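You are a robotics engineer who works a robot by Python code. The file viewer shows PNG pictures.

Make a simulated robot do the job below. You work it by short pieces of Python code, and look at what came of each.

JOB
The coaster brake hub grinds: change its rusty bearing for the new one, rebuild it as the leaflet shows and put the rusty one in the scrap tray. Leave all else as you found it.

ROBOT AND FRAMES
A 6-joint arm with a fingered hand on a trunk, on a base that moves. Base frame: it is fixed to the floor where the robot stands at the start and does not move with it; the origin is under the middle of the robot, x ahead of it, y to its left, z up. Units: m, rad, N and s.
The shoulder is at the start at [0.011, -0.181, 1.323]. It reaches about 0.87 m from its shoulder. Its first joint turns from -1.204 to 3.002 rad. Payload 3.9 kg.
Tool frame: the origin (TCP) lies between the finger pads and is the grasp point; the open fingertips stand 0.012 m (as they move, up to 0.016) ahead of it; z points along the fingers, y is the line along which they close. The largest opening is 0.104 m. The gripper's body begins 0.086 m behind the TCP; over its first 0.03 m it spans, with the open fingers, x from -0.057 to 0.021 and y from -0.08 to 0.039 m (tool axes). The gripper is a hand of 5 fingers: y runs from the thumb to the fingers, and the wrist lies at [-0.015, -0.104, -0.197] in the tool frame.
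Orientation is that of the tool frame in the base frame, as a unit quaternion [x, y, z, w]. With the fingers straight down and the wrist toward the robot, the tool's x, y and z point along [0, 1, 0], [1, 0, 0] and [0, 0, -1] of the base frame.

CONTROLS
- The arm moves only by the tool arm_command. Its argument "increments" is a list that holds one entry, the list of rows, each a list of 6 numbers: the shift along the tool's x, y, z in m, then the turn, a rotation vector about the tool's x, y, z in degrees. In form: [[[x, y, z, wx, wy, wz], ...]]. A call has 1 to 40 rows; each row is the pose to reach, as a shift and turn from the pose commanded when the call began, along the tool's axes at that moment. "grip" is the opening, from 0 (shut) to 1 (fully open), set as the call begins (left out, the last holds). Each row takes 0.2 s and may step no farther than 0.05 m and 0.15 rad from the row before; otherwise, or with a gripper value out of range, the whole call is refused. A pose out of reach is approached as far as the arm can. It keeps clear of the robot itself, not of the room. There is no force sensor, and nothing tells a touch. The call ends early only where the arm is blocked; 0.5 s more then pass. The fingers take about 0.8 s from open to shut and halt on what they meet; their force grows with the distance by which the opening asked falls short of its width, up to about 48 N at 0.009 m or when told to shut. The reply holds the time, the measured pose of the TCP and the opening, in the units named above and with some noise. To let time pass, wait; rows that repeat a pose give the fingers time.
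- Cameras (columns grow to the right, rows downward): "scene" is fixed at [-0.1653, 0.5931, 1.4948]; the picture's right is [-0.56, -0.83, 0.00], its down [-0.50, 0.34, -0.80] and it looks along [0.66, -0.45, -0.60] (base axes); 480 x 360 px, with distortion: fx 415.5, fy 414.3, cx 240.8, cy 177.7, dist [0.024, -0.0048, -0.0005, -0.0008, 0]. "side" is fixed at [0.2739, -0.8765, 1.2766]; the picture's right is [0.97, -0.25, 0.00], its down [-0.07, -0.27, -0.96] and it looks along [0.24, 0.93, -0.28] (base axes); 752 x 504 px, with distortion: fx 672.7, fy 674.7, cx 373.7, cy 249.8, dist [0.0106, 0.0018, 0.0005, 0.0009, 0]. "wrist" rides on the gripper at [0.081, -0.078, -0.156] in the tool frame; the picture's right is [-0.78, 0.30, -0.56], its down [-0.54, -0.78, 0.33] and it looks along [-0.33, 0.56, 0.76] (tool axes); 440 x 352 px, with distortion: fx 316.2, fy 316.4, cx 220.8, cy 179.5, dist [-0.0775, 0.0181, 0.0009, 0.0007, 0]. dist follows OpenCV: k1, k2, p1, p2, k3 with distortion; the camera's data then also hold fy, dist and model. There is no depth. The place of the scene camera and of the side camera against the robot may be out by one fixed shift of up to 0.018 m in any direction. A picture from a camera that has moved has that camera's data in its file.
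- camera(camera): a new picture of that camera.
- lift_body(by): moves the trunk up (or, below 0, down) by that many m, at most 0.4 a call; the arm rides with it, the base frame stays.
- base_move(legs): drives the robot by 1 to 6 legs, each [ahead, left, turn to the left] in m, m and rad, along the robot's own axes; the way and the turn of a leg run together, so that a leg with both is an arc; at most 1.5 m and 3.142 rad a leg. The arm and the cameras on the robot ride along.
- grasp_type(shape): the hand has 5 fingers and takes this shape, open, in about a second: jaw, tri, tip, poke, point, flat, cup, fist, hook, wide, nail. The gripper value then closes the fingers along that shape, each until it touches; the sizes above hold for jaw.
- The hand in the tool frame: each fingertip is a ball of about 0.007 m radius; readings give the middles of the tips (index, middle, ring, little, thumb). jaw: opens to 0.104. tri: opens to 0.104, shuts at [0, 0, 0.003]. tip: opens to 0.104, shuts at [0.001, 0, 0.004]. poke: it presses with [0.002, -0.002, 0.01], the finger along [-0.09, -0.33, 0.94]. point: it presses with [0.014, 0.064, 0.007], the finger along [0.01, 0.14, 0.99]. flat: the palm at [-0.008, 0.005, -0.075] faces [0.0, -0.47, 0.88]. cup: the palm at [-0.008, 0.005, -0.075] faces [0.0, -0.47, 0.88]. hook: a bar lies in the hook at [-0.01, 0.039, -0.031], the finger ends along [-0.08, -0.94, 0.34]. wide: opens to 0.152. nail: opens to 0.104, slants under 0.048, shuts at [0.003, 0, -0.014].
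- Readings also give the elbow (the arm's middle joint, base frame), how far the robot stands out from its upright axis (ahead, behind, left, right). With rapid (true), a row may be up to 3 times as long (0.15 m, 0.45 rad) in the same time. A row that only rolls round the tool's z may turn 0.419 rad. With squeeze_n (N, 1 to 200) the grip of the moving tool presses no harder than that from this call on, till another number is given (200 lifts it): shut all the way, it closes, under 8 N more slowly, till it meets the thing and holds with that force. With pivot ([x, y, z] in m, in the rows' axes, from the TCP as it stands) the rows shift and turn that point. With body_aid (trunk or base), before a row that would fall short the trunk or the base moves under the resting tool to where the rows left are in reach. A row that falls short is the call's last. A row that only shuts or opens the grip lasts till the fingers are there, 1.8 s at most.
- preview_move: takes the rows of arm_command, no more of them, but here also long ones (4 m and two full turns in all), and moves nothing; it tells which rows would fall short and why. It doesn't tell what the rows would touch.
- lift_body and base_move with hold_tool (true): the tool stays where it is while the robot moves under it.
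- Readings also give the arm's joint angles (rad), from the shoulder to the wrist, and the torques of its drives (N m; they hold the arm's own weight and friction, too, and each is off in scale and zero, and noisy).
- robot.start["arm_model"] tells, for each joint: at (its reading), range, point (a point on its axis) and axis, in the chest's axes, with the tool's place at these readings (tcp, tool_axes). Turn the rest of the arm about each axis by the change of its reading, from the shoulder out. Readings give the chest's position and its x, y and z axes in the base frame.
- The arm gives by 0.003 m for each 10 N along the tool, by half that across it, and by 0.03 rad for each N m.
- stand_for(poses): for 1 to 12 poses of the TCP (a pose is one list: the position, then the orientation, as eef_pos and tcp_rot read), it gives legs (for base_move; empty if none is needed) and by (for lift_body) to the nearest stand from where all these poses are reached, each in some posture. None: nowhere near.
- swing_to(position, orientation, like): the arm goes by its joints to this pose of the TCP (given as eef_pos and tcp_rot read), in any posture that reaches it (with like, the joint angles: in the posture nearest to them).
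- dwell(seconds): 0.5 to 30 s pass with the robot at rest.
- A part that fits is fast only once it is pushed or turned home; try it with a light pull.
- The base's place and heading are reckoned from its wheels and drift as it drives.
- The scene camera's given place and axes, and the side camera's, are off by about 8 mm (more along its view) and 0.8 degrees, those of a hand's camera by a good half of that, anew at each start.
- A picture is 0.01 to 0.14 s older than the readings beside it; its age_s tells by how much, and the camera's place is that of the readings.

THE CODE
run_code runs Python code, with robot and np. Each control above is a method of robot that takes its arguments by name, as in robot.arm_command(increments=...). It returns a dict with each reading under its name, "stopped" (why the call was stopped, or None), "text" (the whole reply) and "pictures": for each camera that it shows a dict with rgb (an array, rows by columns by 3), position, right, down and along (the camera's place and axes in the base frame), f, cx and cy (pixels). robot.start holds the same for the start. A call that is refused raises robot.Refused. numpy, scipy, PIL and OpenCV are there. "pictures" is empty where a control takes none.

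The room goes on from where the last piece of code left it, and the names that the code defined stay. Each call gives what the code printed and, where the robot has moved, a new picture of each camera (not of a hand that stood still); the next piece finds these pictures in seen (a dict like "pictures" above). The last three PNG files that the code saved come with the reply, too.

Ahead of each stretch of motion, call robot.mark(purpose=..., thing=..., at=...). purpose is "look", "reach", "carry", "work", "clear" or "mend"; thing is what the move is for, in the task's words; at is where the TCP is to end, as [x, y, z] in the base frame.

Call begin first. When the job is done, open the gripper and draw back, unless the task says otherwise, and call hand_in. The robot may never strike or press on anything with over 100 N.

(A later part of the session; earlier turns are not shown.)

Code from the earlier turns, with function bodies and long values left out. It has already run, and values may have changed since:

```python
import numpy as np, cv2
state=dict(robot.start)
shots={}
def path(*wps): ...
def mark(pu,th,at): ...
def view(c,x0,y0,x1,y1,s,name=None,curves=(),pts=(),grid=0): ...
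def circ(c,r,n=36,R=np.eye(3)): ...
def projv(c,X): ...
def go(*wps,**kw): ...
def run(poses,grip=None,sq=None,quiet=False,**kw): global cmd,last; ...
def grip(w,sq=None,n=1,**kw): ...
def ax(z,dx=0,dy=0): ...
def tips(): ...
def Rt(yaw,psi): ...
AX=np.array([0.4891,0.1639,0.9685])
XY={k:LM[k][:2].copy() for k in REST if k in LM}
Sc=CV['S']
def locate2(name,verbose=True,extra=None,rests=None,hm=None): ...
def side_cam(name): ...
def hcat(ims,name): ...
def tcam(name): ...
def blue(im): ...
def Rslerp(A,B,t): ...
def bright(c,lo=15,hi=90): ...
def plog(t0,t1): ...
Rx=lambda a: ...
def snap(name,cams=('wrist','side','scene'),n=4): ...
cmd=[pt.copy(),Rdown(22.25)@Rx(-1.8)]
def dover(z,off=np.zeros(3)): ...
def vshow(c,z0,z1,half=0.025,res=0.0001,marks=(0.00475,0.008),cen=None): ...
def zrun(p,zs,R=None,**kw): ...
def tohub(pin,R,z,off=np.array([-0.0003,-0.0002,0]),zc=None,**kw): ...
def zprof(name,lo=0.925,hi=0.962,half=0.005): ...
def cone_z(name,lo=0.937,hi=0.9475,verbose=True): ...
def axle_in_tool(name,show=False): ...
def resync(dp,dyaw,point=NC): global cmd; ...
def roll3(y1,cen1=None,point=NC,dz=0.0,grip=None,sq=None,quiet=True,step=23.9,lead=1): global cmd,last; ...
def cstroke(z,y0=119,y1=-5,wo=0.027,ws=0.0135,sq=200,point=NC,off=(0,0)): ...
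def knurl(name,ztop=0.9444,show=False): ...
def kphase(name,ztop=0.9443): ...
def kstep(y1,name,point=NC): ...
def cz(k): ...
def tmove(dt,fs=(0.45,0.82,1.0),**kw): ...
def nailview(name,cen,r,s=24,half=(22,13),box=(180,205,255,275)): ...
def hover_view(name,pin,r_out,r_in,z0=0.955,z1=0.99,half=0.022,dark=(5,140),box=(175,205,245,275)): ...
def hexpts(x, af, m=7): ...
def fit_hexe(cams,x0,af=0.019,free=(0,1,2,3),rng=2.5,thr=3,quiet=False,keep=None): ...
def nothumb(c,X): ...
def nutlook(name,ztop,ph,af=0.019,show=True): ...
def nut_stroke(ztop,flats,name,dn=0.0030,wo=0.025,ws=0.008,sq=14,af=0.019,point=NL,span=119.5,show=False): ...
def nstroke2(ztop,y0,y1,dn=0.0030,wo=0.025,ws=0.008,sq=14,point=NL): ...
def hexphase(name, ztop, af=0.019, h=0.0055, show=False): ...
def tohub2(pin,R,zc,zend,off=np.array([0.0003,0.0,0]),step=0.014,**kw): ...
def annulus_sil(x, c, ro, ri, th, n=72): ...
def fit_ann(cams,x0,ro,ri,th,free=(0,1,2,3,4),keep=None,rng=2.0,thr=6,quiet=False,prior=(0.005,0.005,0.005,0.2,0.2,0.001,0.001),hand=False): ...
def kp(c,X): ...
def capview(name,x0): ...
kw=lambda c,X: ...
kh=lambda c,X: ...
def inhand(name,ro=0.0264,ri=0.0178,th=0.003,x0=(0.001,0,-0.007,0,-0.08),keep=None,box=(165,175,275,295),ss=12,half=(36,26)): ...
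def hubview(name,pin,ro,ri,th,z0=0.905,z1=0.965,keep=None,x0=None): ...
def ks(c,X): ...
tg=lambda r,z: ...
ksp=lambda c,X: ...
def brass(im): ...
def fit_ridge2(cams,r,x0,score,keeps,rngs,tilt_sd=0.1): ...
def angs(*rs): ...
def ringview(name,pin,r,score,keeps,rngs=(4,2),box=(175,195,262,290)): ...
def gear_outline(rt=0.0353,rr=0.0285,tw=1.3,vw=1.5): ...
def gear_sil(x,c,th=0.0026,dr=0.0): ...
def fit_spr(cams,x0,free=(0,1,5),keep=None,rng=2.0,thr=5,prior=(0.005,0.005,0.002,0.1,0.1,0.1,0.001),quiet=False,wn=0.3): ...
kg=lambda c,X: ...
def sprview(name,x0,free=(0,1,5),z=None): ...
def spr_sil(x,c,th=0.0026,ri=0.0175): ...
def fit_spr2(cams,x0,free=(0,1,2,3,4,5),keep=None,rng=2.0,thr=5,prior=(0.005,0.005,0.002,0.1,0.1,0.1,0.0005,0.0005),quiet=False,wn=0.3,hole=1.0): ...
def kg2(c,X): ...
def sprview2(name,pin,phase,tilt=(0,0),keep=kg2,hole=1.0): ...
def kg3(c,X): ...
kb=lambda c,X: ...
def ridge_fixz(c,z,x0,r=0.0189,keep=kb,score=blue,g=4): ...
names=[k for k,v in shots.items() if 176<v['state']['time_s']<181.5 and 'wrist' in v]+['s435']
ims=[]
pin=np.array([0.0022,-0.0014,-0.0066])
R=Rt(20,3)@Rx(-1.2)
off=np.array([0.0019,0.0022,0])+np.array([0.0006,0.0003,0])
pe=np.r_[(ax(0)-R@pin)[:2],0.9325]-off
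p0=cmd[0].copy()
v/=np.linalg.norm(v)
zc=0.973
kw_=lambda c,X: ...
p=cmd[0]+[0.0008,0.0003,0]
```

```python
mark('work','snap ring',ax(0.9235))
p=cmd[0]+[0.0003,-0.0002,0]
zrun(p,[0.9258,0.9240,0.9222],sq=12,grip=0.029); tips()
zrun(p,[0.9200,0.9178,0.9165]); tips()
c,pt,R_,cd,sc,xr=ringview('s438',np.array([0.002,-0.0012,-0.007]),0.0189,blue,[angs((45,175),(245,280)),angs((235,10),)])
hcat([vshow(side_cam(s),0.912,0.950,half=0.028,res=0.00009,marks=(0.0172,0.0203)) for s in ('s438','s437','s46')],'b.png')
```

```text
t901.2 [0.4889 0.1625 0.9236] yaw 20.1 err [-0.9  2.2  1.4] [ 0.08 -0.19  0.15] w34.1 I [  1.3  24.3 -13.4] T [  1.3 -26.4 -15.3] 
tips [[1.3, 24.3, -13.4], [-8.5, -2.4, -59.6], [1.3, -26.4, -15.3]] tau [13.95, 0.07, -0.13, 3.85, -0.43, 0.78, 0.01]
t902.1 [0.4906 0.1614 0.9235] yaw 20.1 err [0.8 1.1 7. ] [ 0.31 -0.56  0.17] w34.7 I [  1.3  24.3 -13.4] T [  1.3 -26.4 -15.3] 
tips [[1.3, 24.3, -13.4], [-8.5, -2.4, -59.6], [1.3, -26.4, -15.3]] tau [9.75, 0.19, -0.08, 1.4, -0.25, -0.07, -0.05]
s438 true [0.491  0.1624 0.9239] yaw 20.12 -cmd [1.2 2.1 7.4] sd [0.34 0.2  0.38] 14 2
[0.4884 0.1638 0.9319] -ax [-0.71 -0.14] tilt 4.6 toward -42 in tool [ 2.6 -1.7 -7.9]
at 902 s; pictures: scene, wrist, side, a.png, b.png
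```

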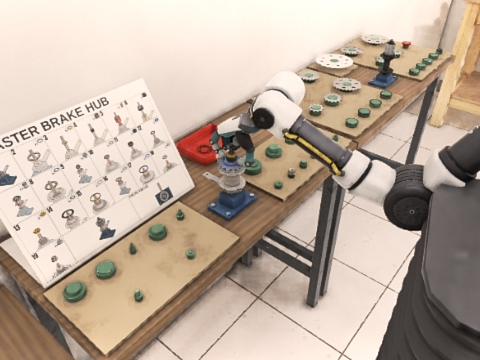

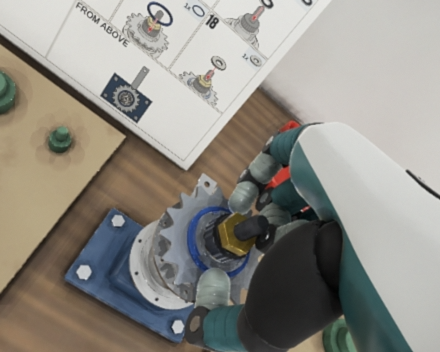

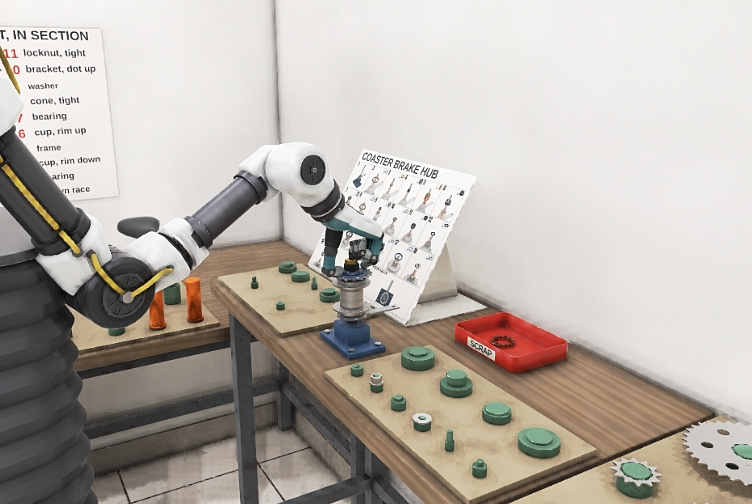

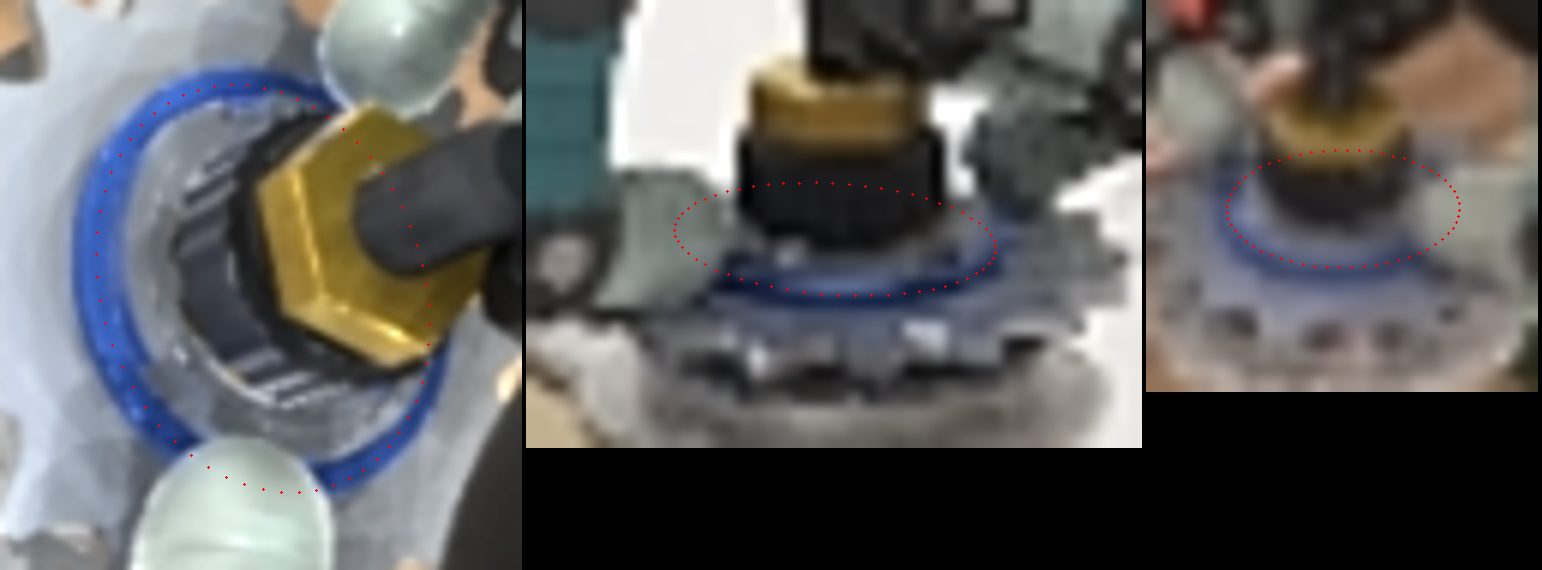

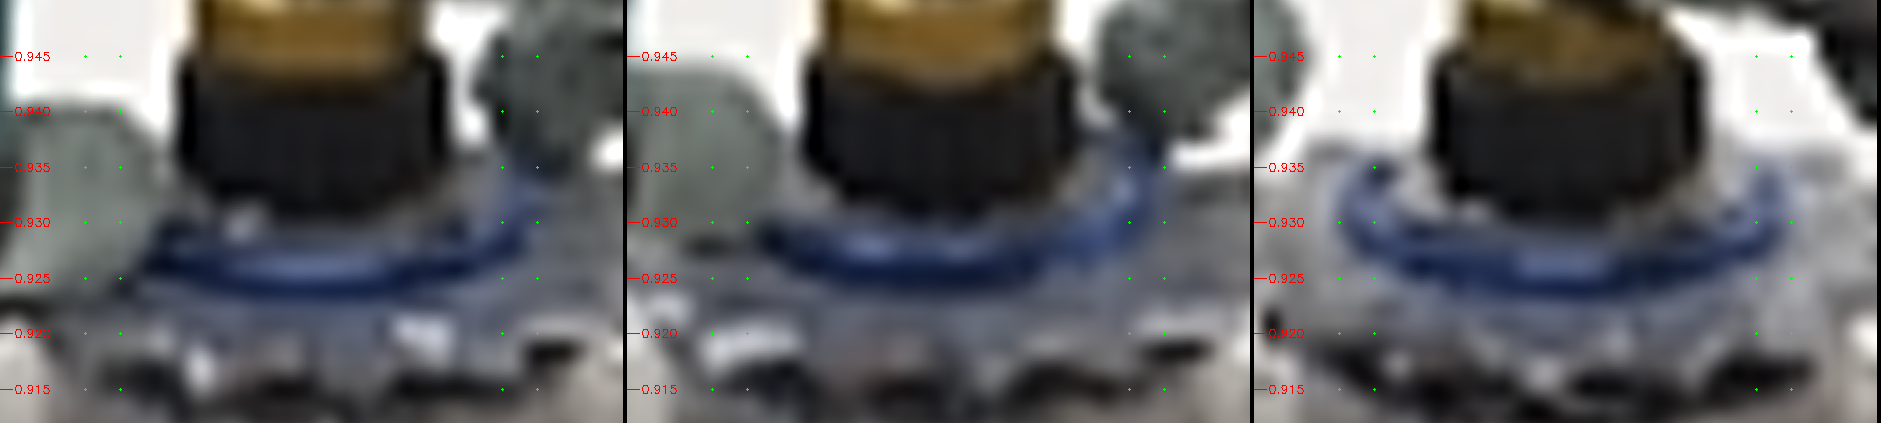

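```python
zrun(p,[0.9205,0.9240,0.9262,0.9272],sq=10); tips()
d=snap('s439',n=8); c,pt,R_=locate2('s439')
hcat([vshow(side_cam(s),0.912,0.950,half=0.028,res=0.00009,marks=(0.0172,0.0203)) for s in ('s439','s438','s46')],'b.png')
hcat([view(bright(tcam(s),5,170),175,195,262,290,6) for s in ('s439','s438')],'a.png')
```

```text
t903.2 [0.49   0.1617 0.9248] yaw 20.0 err [ 0.3  1.4 -2.4] [-0.05 -0.03  0.05] w33.4 I [  1.4  22.7 -14.1] T [  1.8 -27.3 -13.7] 
tips [[1.4, 22.7, -14.1], [-8.5, -2.4, -59.6], [1.8, -27.3, -13.7]] tau [18.13, -0.92, -0.06, 6.49, -0.71, 1.26, 0.02]
s439 true [0.4912 0.1626 0.9254] yaw 20.11 -cmd [ 1.5  2.3 -1.8] sd [0.24 0.19 0.29] 14 2
at 903 s; pictures: scene, wrist, side, b.png, a.png
```

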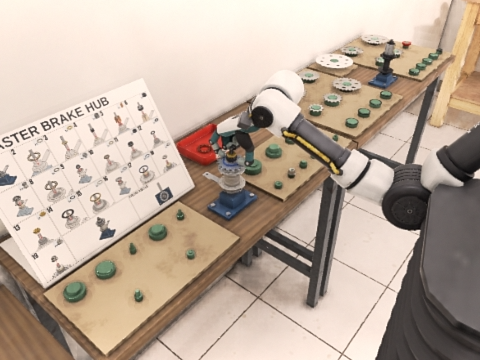

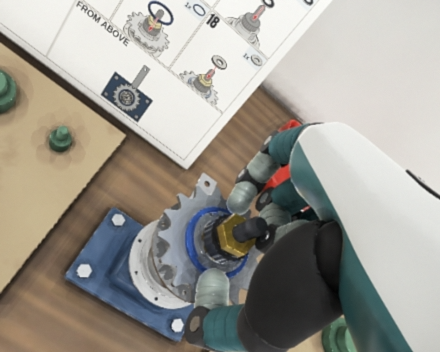

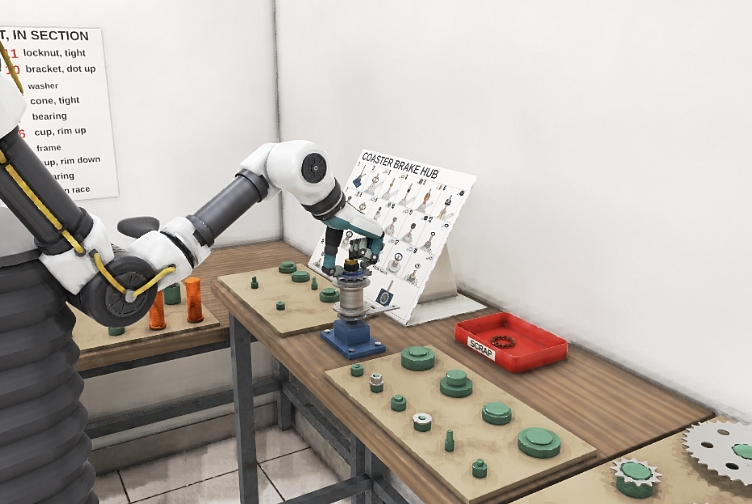

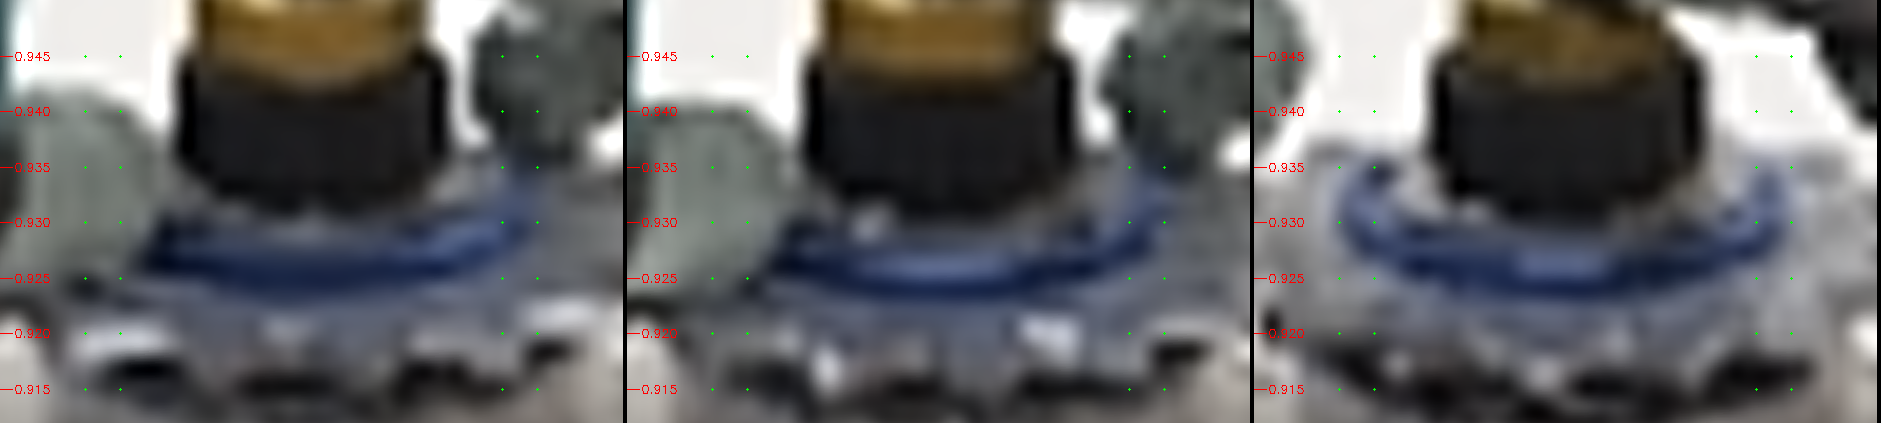

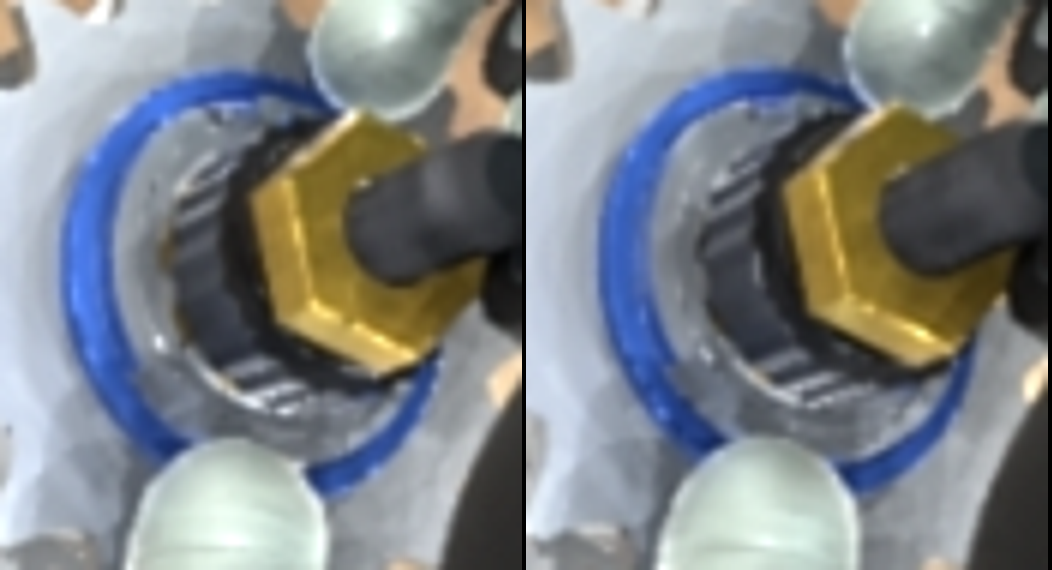

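```python
zrun(p,[0.9283,0.9293]); tips()
d=snap('s440',n=8); c,pt,R_=locate2('s440')
hcat([vshow(side_cam(s),0.912,0.950,half=0.028,res=0.00009,marks=(0.0172,0.0203)) for s in ('s440','s439','s46')],'b.png')
hcat([view(bright(tcam(s),5,170),175,195,262,290,6) for s in ('s440','s439')],'a.png')
```

```text
t903.8 [0.4911 0.1618 0.9258] yaw 20.1 err [ 1.3  1.5 -3.5] [-0.05 -0.09  0.17] w33.0 I [  1.4  22.7 -14.1] T [  1.4 -26.2 -14. ] 
tips [[1.4, 22.7, -14.1], [-8.5, -2.4, -59.6], [1.4, -26.2, -14.0]] tau [19.59, 0.09, -0.11, 6.92, -0.84, 1.25, 0.0]
s440 true [0.491  0.1624 0.9261] yaw 20.17 -cmd [ 1.2  2.1 -3.2] sd [0.22 0.21 0.34] 14 2
at 904 s; pictures: scene, wrist, side, b.png, a.png
```

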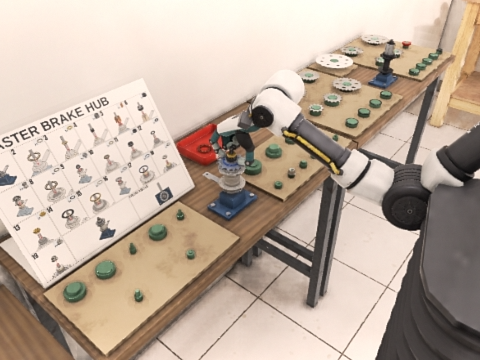

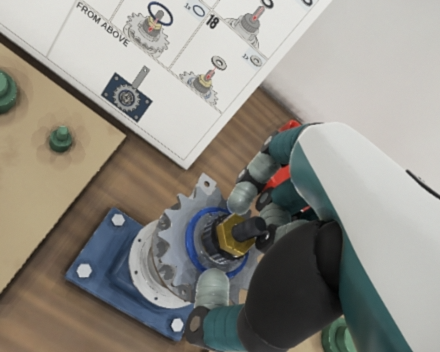

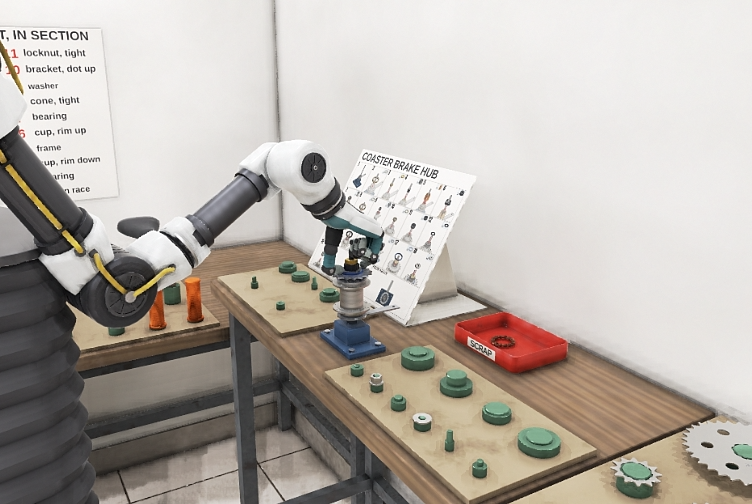

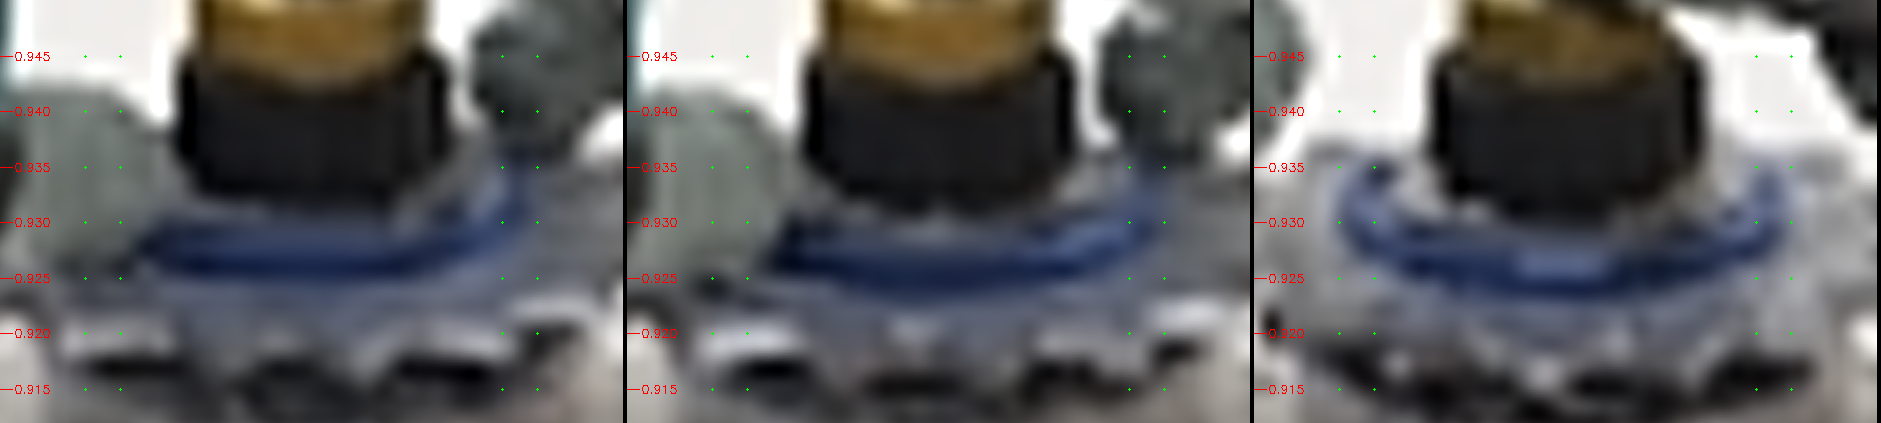

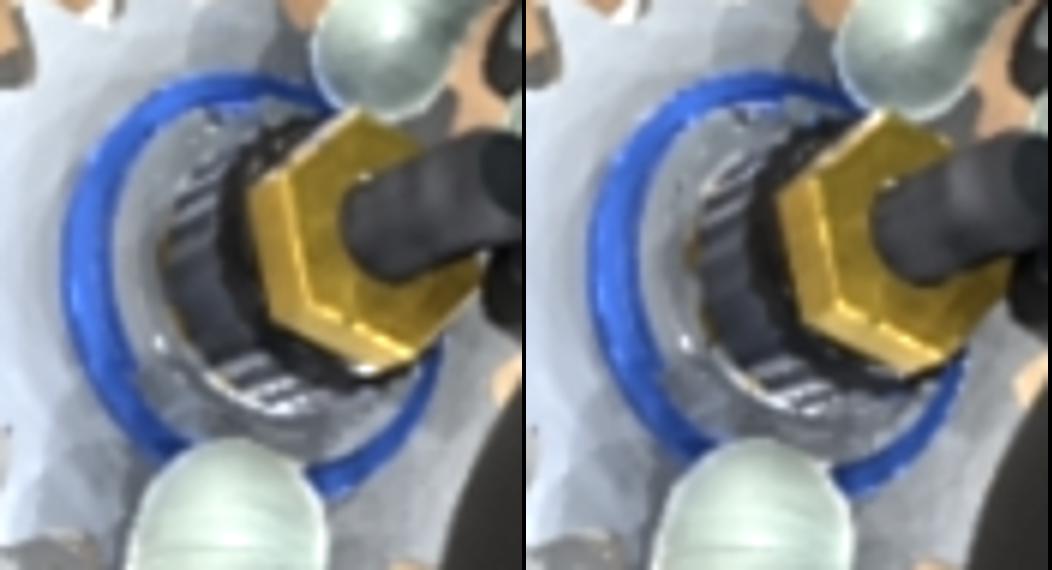

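```python
zrun(p,[0.9260,0.9232,0.9225]); 
mark('clear','snap ring',cmd[0]+[0,0,0.05])
grip(0.042,200)
d=snap('s441',n=8); c,pt,R_=locate2('s441'); cd=side_cam('s441'); sc=dict(Sc); sc['rgb']=d['scene']['rgb']
hcat([vshow(side_cam(s),0.912,0.955,half=0.028,res=0.00009,marks=(0.0172,0.0203)) for s in ('s441','s46')],'b.png')
plog(128,141)
g=np.r_[XY['r4'],0.8225]; u=projv(cd,g).round().astype(int); g2=np.r_[XY['r2'],0.826]; u2=projv(cd,g2).round().astype(int)
hcat([view(cd,u[0]-18,u[1]-14,u[0]+18,u[1]+16,18,grid=10),view(cd,u2[0]-18,u2[1]-16,u2[0]+18,u2[1]+16,18,grid=10)],'a.png')
```

```text
t904.4 [0.4913 0.1623 0.9252] yaw 20.0 err [1.6 2.  2.7] [ 0.06 -0.27  0.11] w33.6 I [  1.4  22.7 -14.1] T [  1.4 -26.2 -14. ] 
t905.6 [0.4912 0.1617 0.924 ] yaw 20.0 err [1.4 1.4 1.5] [ 0.02 -0.12  0.08] w41.8 I [  2.3  26.6 -13. ] T [ -0.1 -29.4 -15.3] 
s441 true [0.4915 0.1623 0.9239] yaw 20.07 -cmd [1.8 2.  1.4] sd [0.21 0.16 0.25] 14 2
130.4 z0.9850 y  20.0 p 0 e [1.3 0.4 0.4] ez0.4 w34.2 I [  1.8  24.3 -13.2] T [  1.  -25.6 -14.7] [-0.66, 0.94, 0.03]
131.6 z0.9423 y  20.0 p 0 e [1.1 1.2 0.8] ez0.4 w34.3 I [  1.8  24.3 -13.2] T [  1.  -25.6 -14.7] [-0.69, 1.02, 0.04]
132.9 z0.9423 y  20.0 p 0 e [1.6 1.2 1.3] ez0.3 w19.0 I [  3.2  16.  -14. ] T [  3.2 -17.5 -14.7] [-0.44, 0.47, 0.02]
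133.7 z0.9513 y  20.0 p 0 e [-1.   0.1 -0. ] ez0.3 w17.4 I [  3.5  15.1 -13.3] T [  3.2 -17.5 -14.7] [-0.65, 0.66, 0.02]
134.7 z0.9733 y  20.0 p 0 e [ 0.2 -1.4  0.1] ez0.3 w17.5 I [  3.5  15.1 -13.3] T [  3.2 -17.5 -14.7] [-0.64, 0.81, 0.0]
137.9 z0.8350 y  20.0 p 0 e [ 1.5 -0.3 -2.1] ez0.4 w18.1 I [  3.7  14.4 -13.7] T [  1.2 -18.  -13.9] [-0.84, 0.77, 0.02]
139.4 z0.8145 y  20.0 p 0 e [ 2.1  1.6 -0.9] ez0.4 w17.8 I [  3.7  14.4 -13.7] T [  2.4 -18.2 -15.2] [-0.79, 0.71, 0.06]
140.7 z0.8145 y  20.0 p 0 e [ 2.   1.5 -0.5] ez0.4 w33.8 I [  2.7  23.7 -12.9] T [  1.9 -25.2 -15.4] [-0.86, 0.89, 0.02]
at 906 s; pictures: scene, wrist, side, b.png, a.png
```

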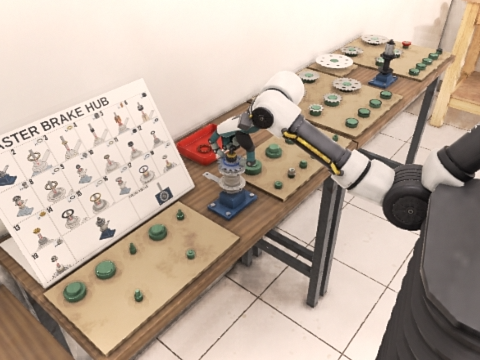

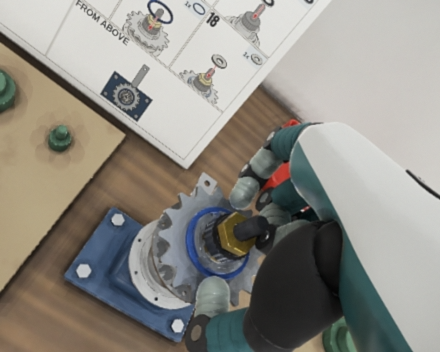

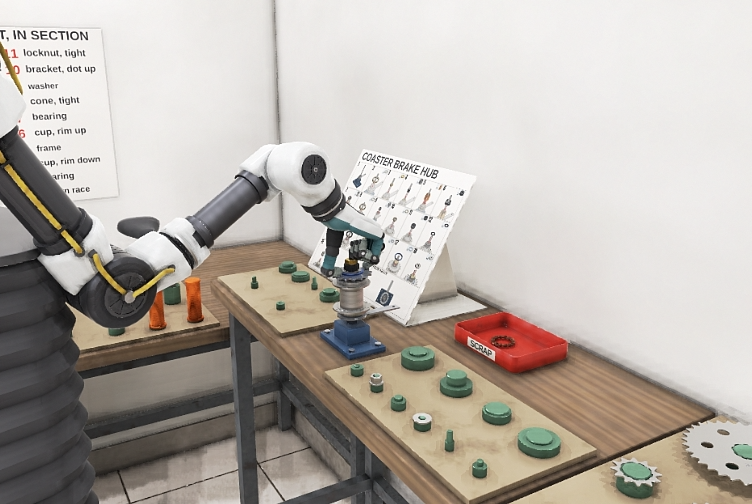

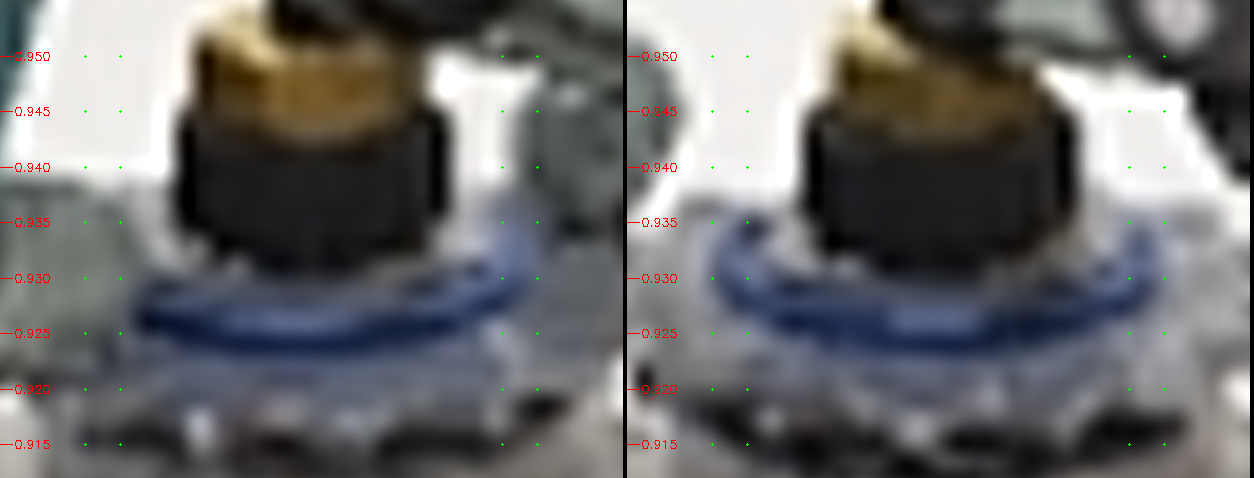

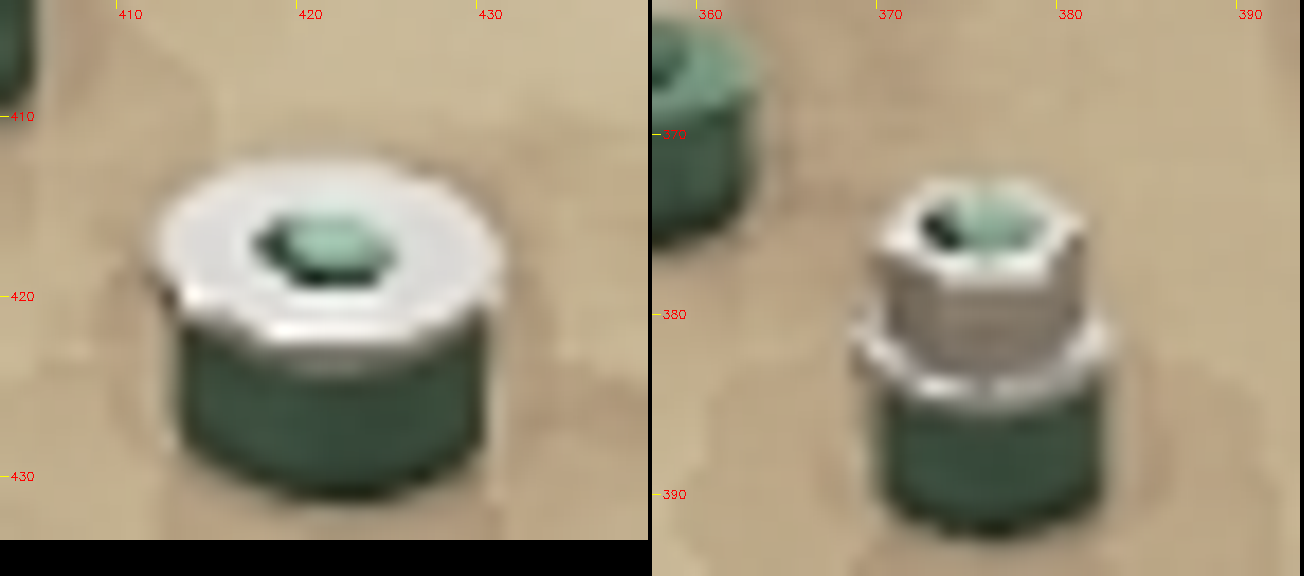

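```python
xw,cv=fit_ann([cd],np.r_[XY['r4'],0.8223,0,0],0.012,0.0052,0.0023,free=(0,1,5),rng=1.2)
Rw=Rt(20,0)@Rx(-1.8); pw=np.array([0.0033,-0.0011,-0.0085]); T0=np.r_[XY['r4'],0.8235]
pe=T0-Rw@pw-np.array([0.002,0.0028,0.0]); print(pe)
mark('reach','washer',pe)
p0=cmd[0].copy(); v=pe[:2]-p0[:2]; v/=np.linalg.norm(v)
ps=path((np.r_[p0[:2],0.938],cmd[1],0.016),(np.r_[p0[:2],0.966],cmd[1],0.028),(np.r_[p0[:2]+v*0.02,0.973],cmd[1],0.025))
run(ps,quiet=True)
go((np.r_[p0[:2]+v*0.07,0.965],Rslerp(cmd[1],Rw,0.4),0.045),(np.r_[pe[:2]-v*0.012,pe[2]+0.04],Rw,0.047),(pe+[0,0,0.011],Rw,0.015),grip=0.026,sq=200)
def smallview(name,x0,ro,ri,th,box=(180,200,255,275)):
    d=snap(name,n=8); c,pt,R_=locate2(name); cd=side_cam(name)
    x,cv=fit_ann([c],x0,ro,ri,th,free=(0,1),keep=lambda c,X:(projv(c,X)[:,1]<252)*1.0); q=R_.T@(x[:3]+[0,0,th/2]-pt); print('top in tool',(q*1e3).round(1))
    ft=np.array(state['fingertips']); N=np.array([pt+R_@(ft[i]+[dx+0.0008,sg*dy,0.0078]) for i,sg in ((0,1),(4,-1)) for dx in np.linspace(-0.004,0.004,5) for dy in (-0.0043,0.003)])
    u=projv(cd,x[:3]).round().astype(int)
    hcat([view(bright(c,10,240),*box,8,curves=[(cv[0],(255,0,0))]),view(cd,u[0]-24,u[1]-22,u[0]+24,u[1]+12,17,curves=[(N,(0,255,255)),(annulus_sil(x,cd,ro,ri,th,24)[0],(255,0,0))])],'a.png'); return c,pt,R_,x,q
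c,pt,R_,xw,q=smallview('s442',np.r_[XY['r4'],0.8223,0,0],0.012,0.0052,0.0023)
```

```text
centre [ 0.5138 -0.1333  0.8223] normal [0. 0. 1.] tilt 0.0 toward 0 r [11.5  5.2] [137]
[ 0.5142 -0.1408  0.815 ]
t910.2 [ 0.517  -0.1391  0.8267] yaw 20.4 err [2.8 1.6 0.7] [ 0.03 -0.05  0.39] w25.9 I [  2.2  20.2 -14. ] T [  1.5 -21.2 -14.9] 
s442 true [ 0.5188 -0.1382  0.8261] yaw 20.82 -cmd [4.6 2.5 0.1] sd [0.2  0.1  0.29] 0 2
centre [ 0.5147 -0.1353  0.8223] normal [0. 0. 1.] tilt 0.0 toward 0 r [12.   5.2] [82]
top in tool [ 4.3 -2.9  2.6]
at 910 s; pictures: scene, wrist, side, a.png
```

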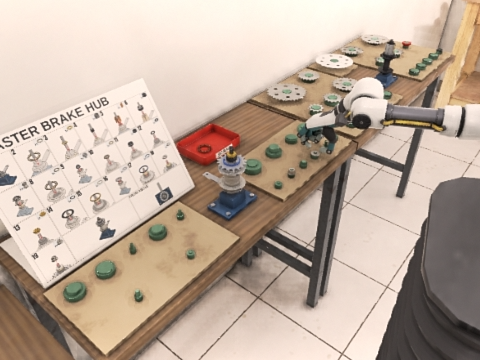

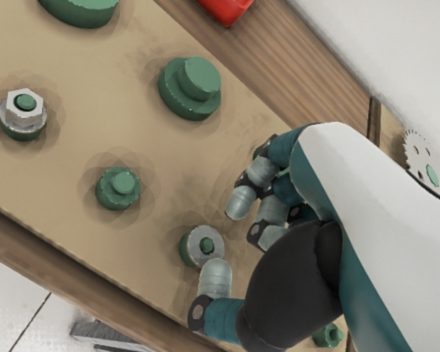

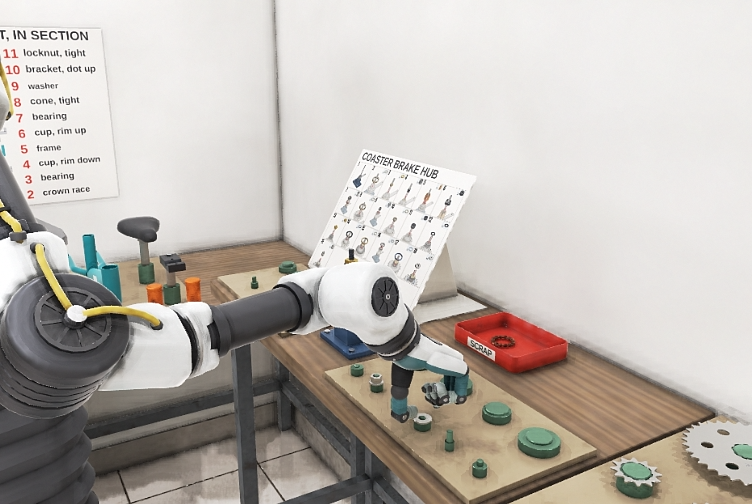

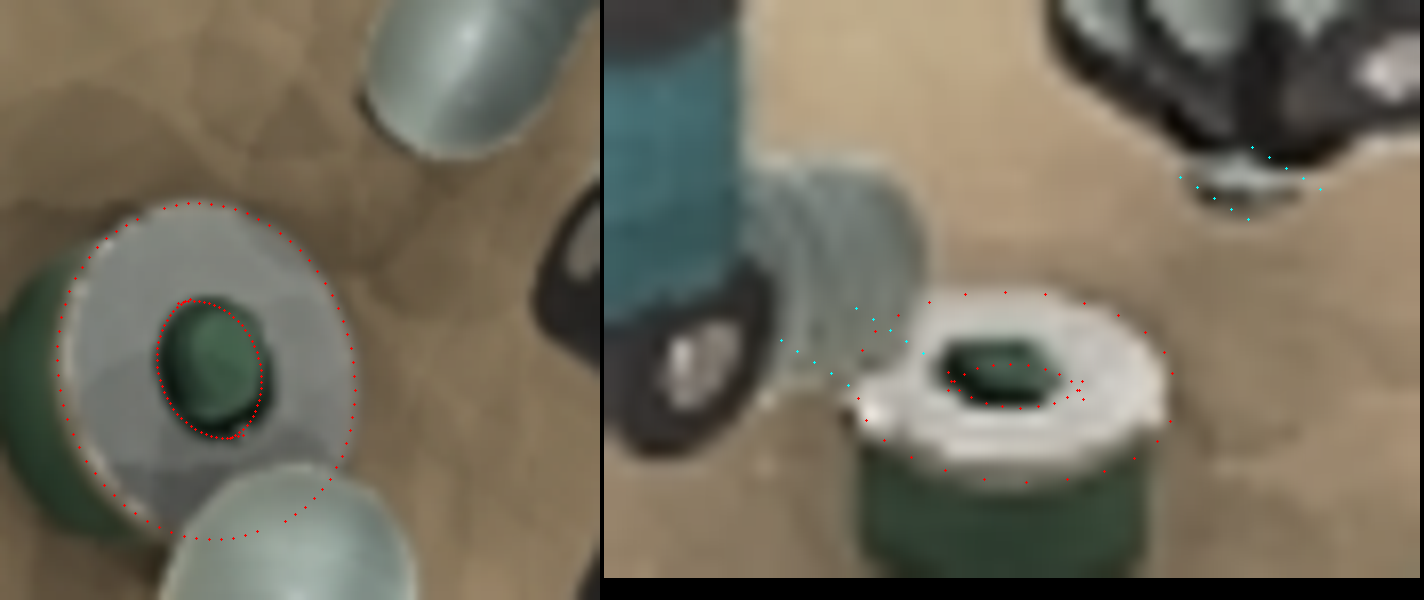

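```python
tmove(q-np.array([0.0031,-0.0009,-0.0083]),fs=(0.4,0.8,1.0))
c,pt,R_,xw,q=smallview('s443',xw,0.012,0.0052,0.0023)
```

```text
t911.1 [ 0.5144 -0.1389  0.8156] yaw 20.3 err [2.2 1.4 0.5] [-0.06 -0.07  0.28] w25.9 I [  2.2  20.2 -14. ] T [  1.5 -21.2 -14.9] 
s443 true [ 0.5163 -0.1379  0.8153] yaw 20.94 -cmd [4.1 2.4 0.3] sd [0.22 0.09 0.29] 0 2
centre [ 0.5145 -0.1356  0.8223] normal [0. 0. 1.] tilt 0.0 toward 0 r [12.   5.2] [98]
top in tool [ 2.7 -0.6 -8.1]
at 911 s; pictures: scene, wrist, side, a.png
```

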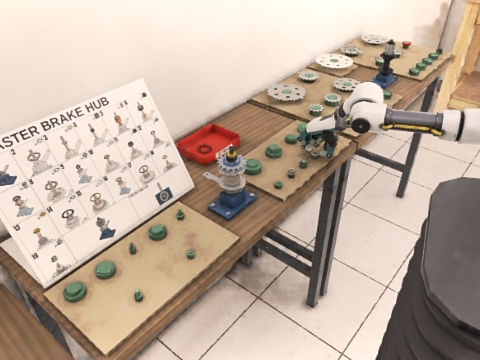

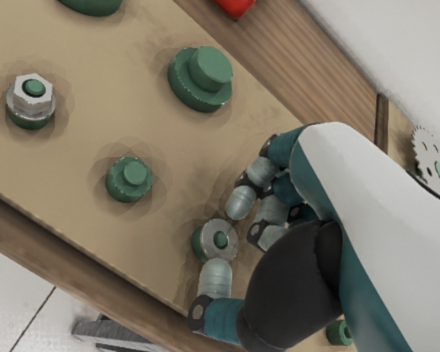

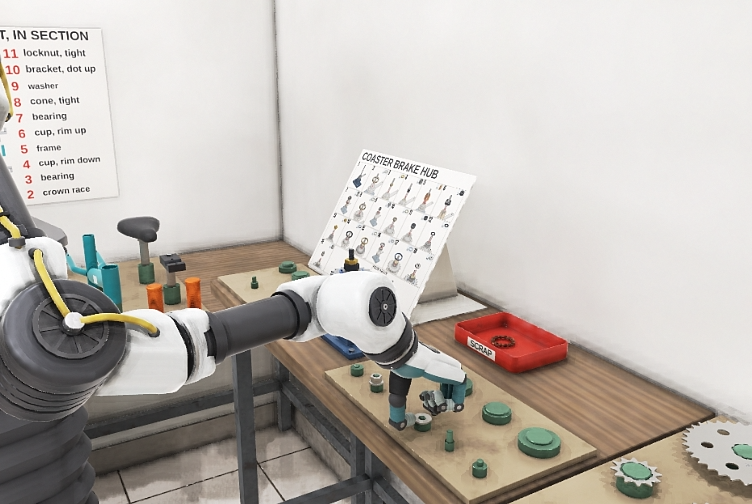

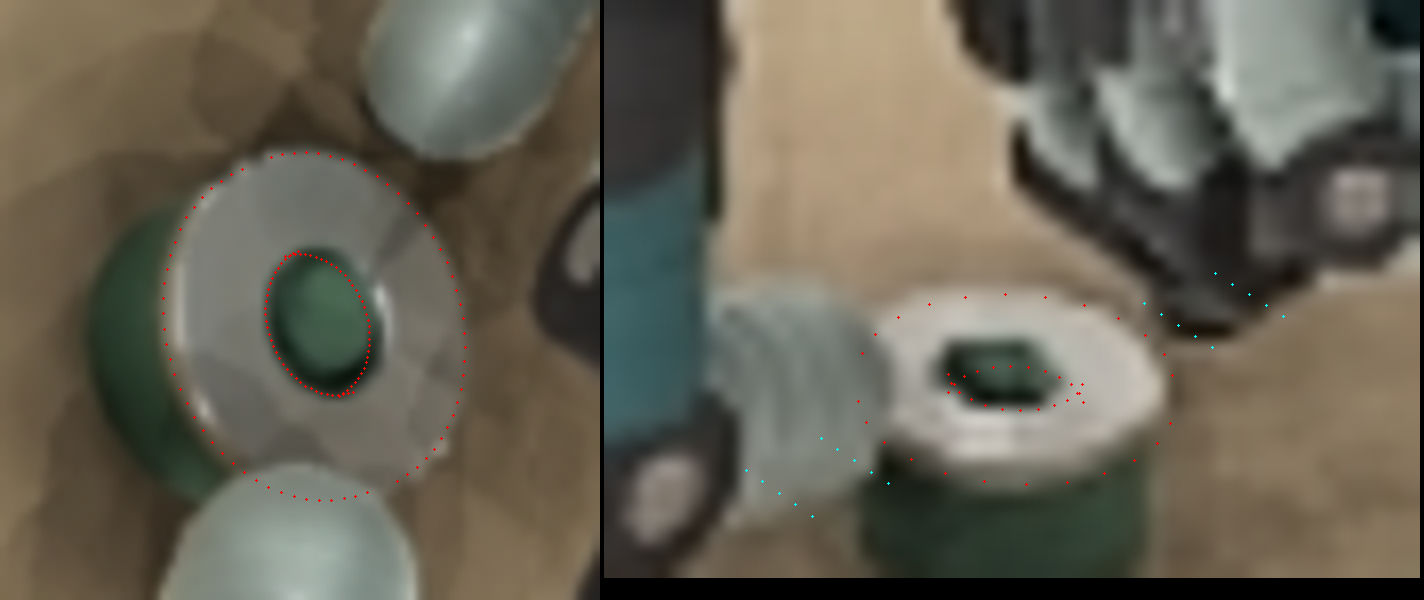

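```python
run([(cmd[0]+[0,0,-0.0003],cmd[1])],grip=0.013,sq=6)
mark('carry','washer',ax(0.946))
p=cmd[0].copy(); zrun(p,[p[2]+0.003,p[2]+0.009,p[2]+0.018])
kwa=lambda c,X:((projv(c,X)[:,1]<250)&~((projv(c,X)[:,1]<228)&(projv(c,X)[:,0]>221)))*1.0
x=inhand('s444',0.012,0.0052,0.0023,x0=(0.003,-0.001,-0.0072,0,0),keep=kwa,box=(180,200,255,275),ss=17,half=(24,16))
names=[k for k,v in shots.items() if 133<v['state']['time_s']<138.5 and 'wrist' in v]; print(names)
for k in names+['s444']:
    fit_ann([tcam(k)],np.array([0.003,-0.001,-0.0072,0,0]),0.012,0.0052,0.0023,keep=kwa,free=(0,1,3,4))
hcat([view(bright(tcam(k),10,220),185,200,255,270,6) for k in names+['s444']],'b.png')
```

```text
t912.3 [ 0.5142 -0.1392  0.8154] yaw 20.3 err [2.  1.1 0.7] [-0.01 -0.11  0.27] w18.8 I [  3.2  16.8 -14.4] T [  3.4 -18.  -14.5] 
t913.4 [ 0.5131 -0.1368  0.8332] yaw 20.3 err [0.9 3.5 0.4] [ 0.14 -0.11  0.32] w18.7 I [  3.2  16.8 -14.4] T [  3.4 -18.  -14.5] 
centre [ 0.0037 -0.001  -0.0085] normal [-0.094  0.013  0.996] tilt 5.4 toward 172 r [12.   5.2] [94]
['s38', 's39']
centre [ 0.0028 -0.0018 -0.0072] normal [0.051 0.147 0.988] tilt 8.9 toward 71 r [12.   5.2] [31]
centre [ 0.0003 -0.0005 -0.0072] normal [-0.234  0.104  0.967] tilt 14.8 toward 156 r [12.   5.2] [81]
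centre [ 0.0029 -0.0003 -0.0072] normal [-0.101  0.024  0.995] tilt 6.0 toward 167 r [12.   5.2] [94]
at 913 s; pictures: scene, wrist, side, a.png, b.png
```

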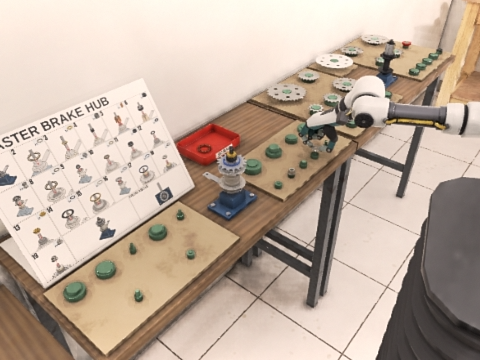

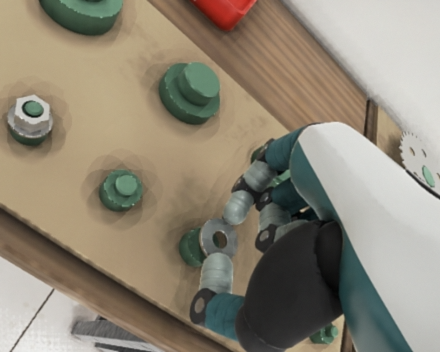

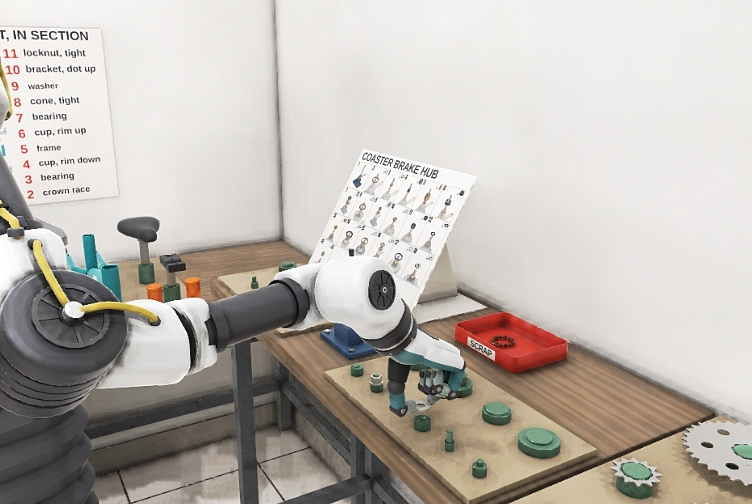

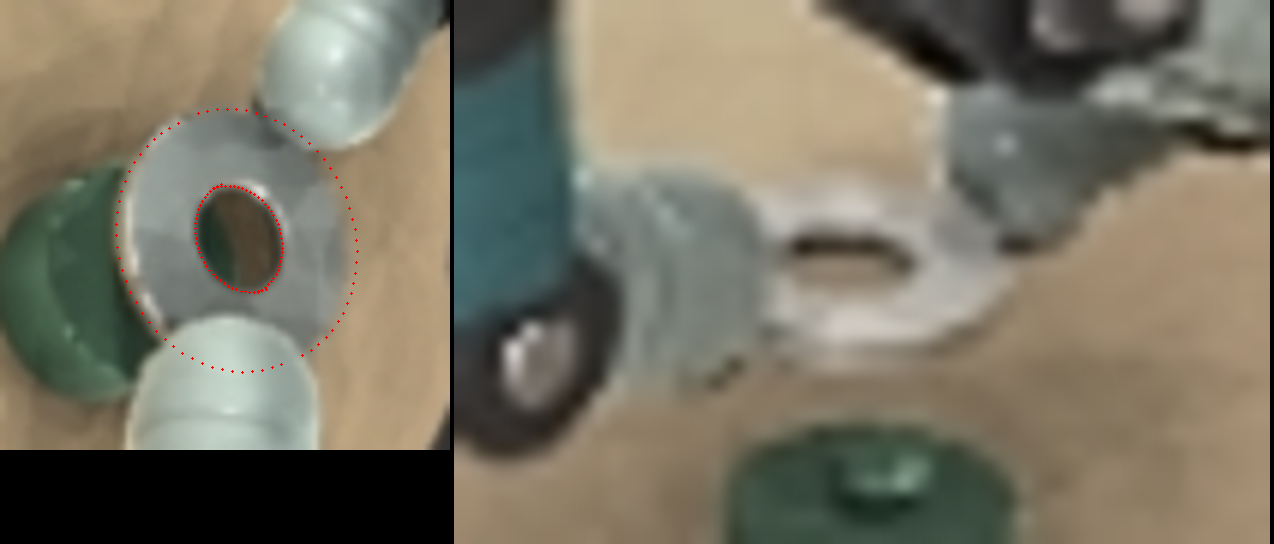

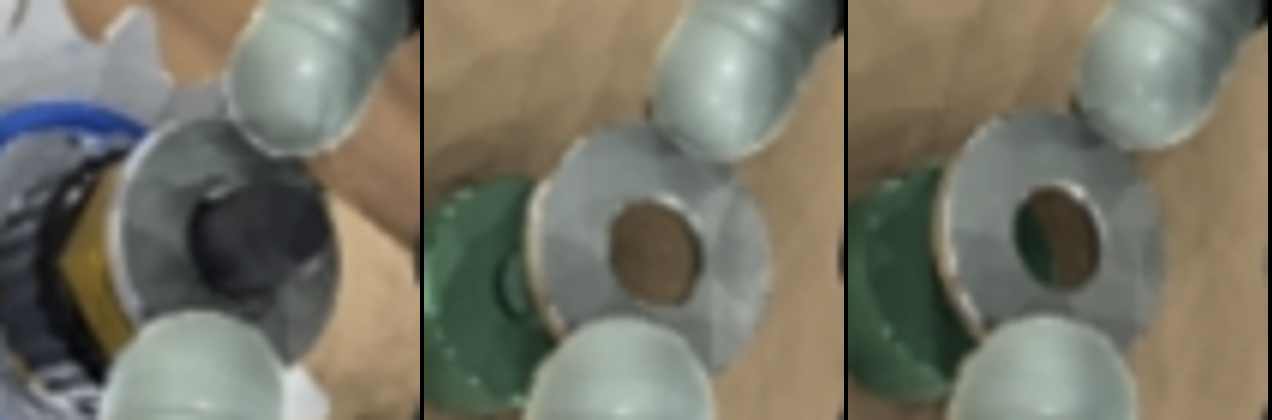

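```python
pin=np.array([0.0031,-0.0005,-0.0075]); R=Rt(20,0)@Rx(-1.8)
off=np.array([0.0010,0.0018,0])
pe=np.r_[(ax(0)-R@pin)[:2],0.9680]-off; p0=cmd[0].copy(); v=p0[:2]-pe[:2]; v/=np.linalg.norm(v); zc=0.972
go((p0+np.r_[-v*0.012,0.020],R,0.024),(np.r_[pe[:2]+v*0.065,zc],R,0.036),(np.r_[pe[:2]+v*0.015,zc],R,0.025),(np.r_[pe[:2]+v*0.002,zc-0.001],R,0.015),(pe,R,0.01))
def wview(name,pin,ro,ri,th,keep,z0=0.955,z1=0.99):
    d=snap(name,n=10); c,pt,R_=locate2(name); cd=side_cam(name); sc=dict(Sc); sc['rgb']=d['scene']['rgb']
    x,cv=fit_ann([c],np.r_[pt+R_@pin,0,0],ro,ri,th,free=(0,1,3,4),keep=keep); print('in tool',(R_.T@(x[:3]-pt)*1e3).round(1),'-ax',((x[:2]-AX[:2])*1e3).round(2))
    mk=(0.00475,ro)
    hcat([view(bright(c,5,200),180,205,250,275,8,curves=[(cv[0],(255,0,0)),(circ(ax(0.9695),0.00475,24),(255,255,0))]),vshow(cd,z0,z1,half=0.02,res=0.00008,marks=mk),vshow(sc,z0,z1,half=0.02,res=0.00008,marks=mk)],'a.png'); return c,pt,R_,cd,sc,x
c,pt,R_,cd,sc,x=wview('s445',pin,0.0118,0.0052,0.0023,kwa)
```

```text
t917.1 [0.4915 0.1624 0.9672] yaw 20.4 err [ 1.7  2.9 -0.8] [ 0.04 -0.08  0.4 ] w18.7 I [  3.5  15.8 -13.4] T [  3.4 -18.  -14.5] 
s445 true [0.4912 0.1625 0.9668] yaw 20.36 -cmd [ 1.3  3.1 -1.2] sd [0.29 0.25 0.3 ] 18 2
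centre [0.4891 0.1654 0.9742] normal [-0.071 -0.096  0.993] tilt 6.8 toward -126 r [11.8  5.2] [94]
in tool [ 3.4 -0.7 -7.5] -ax [0.03 1.49]
at 917 s; pictures: scene, wrist, side, a.png
```

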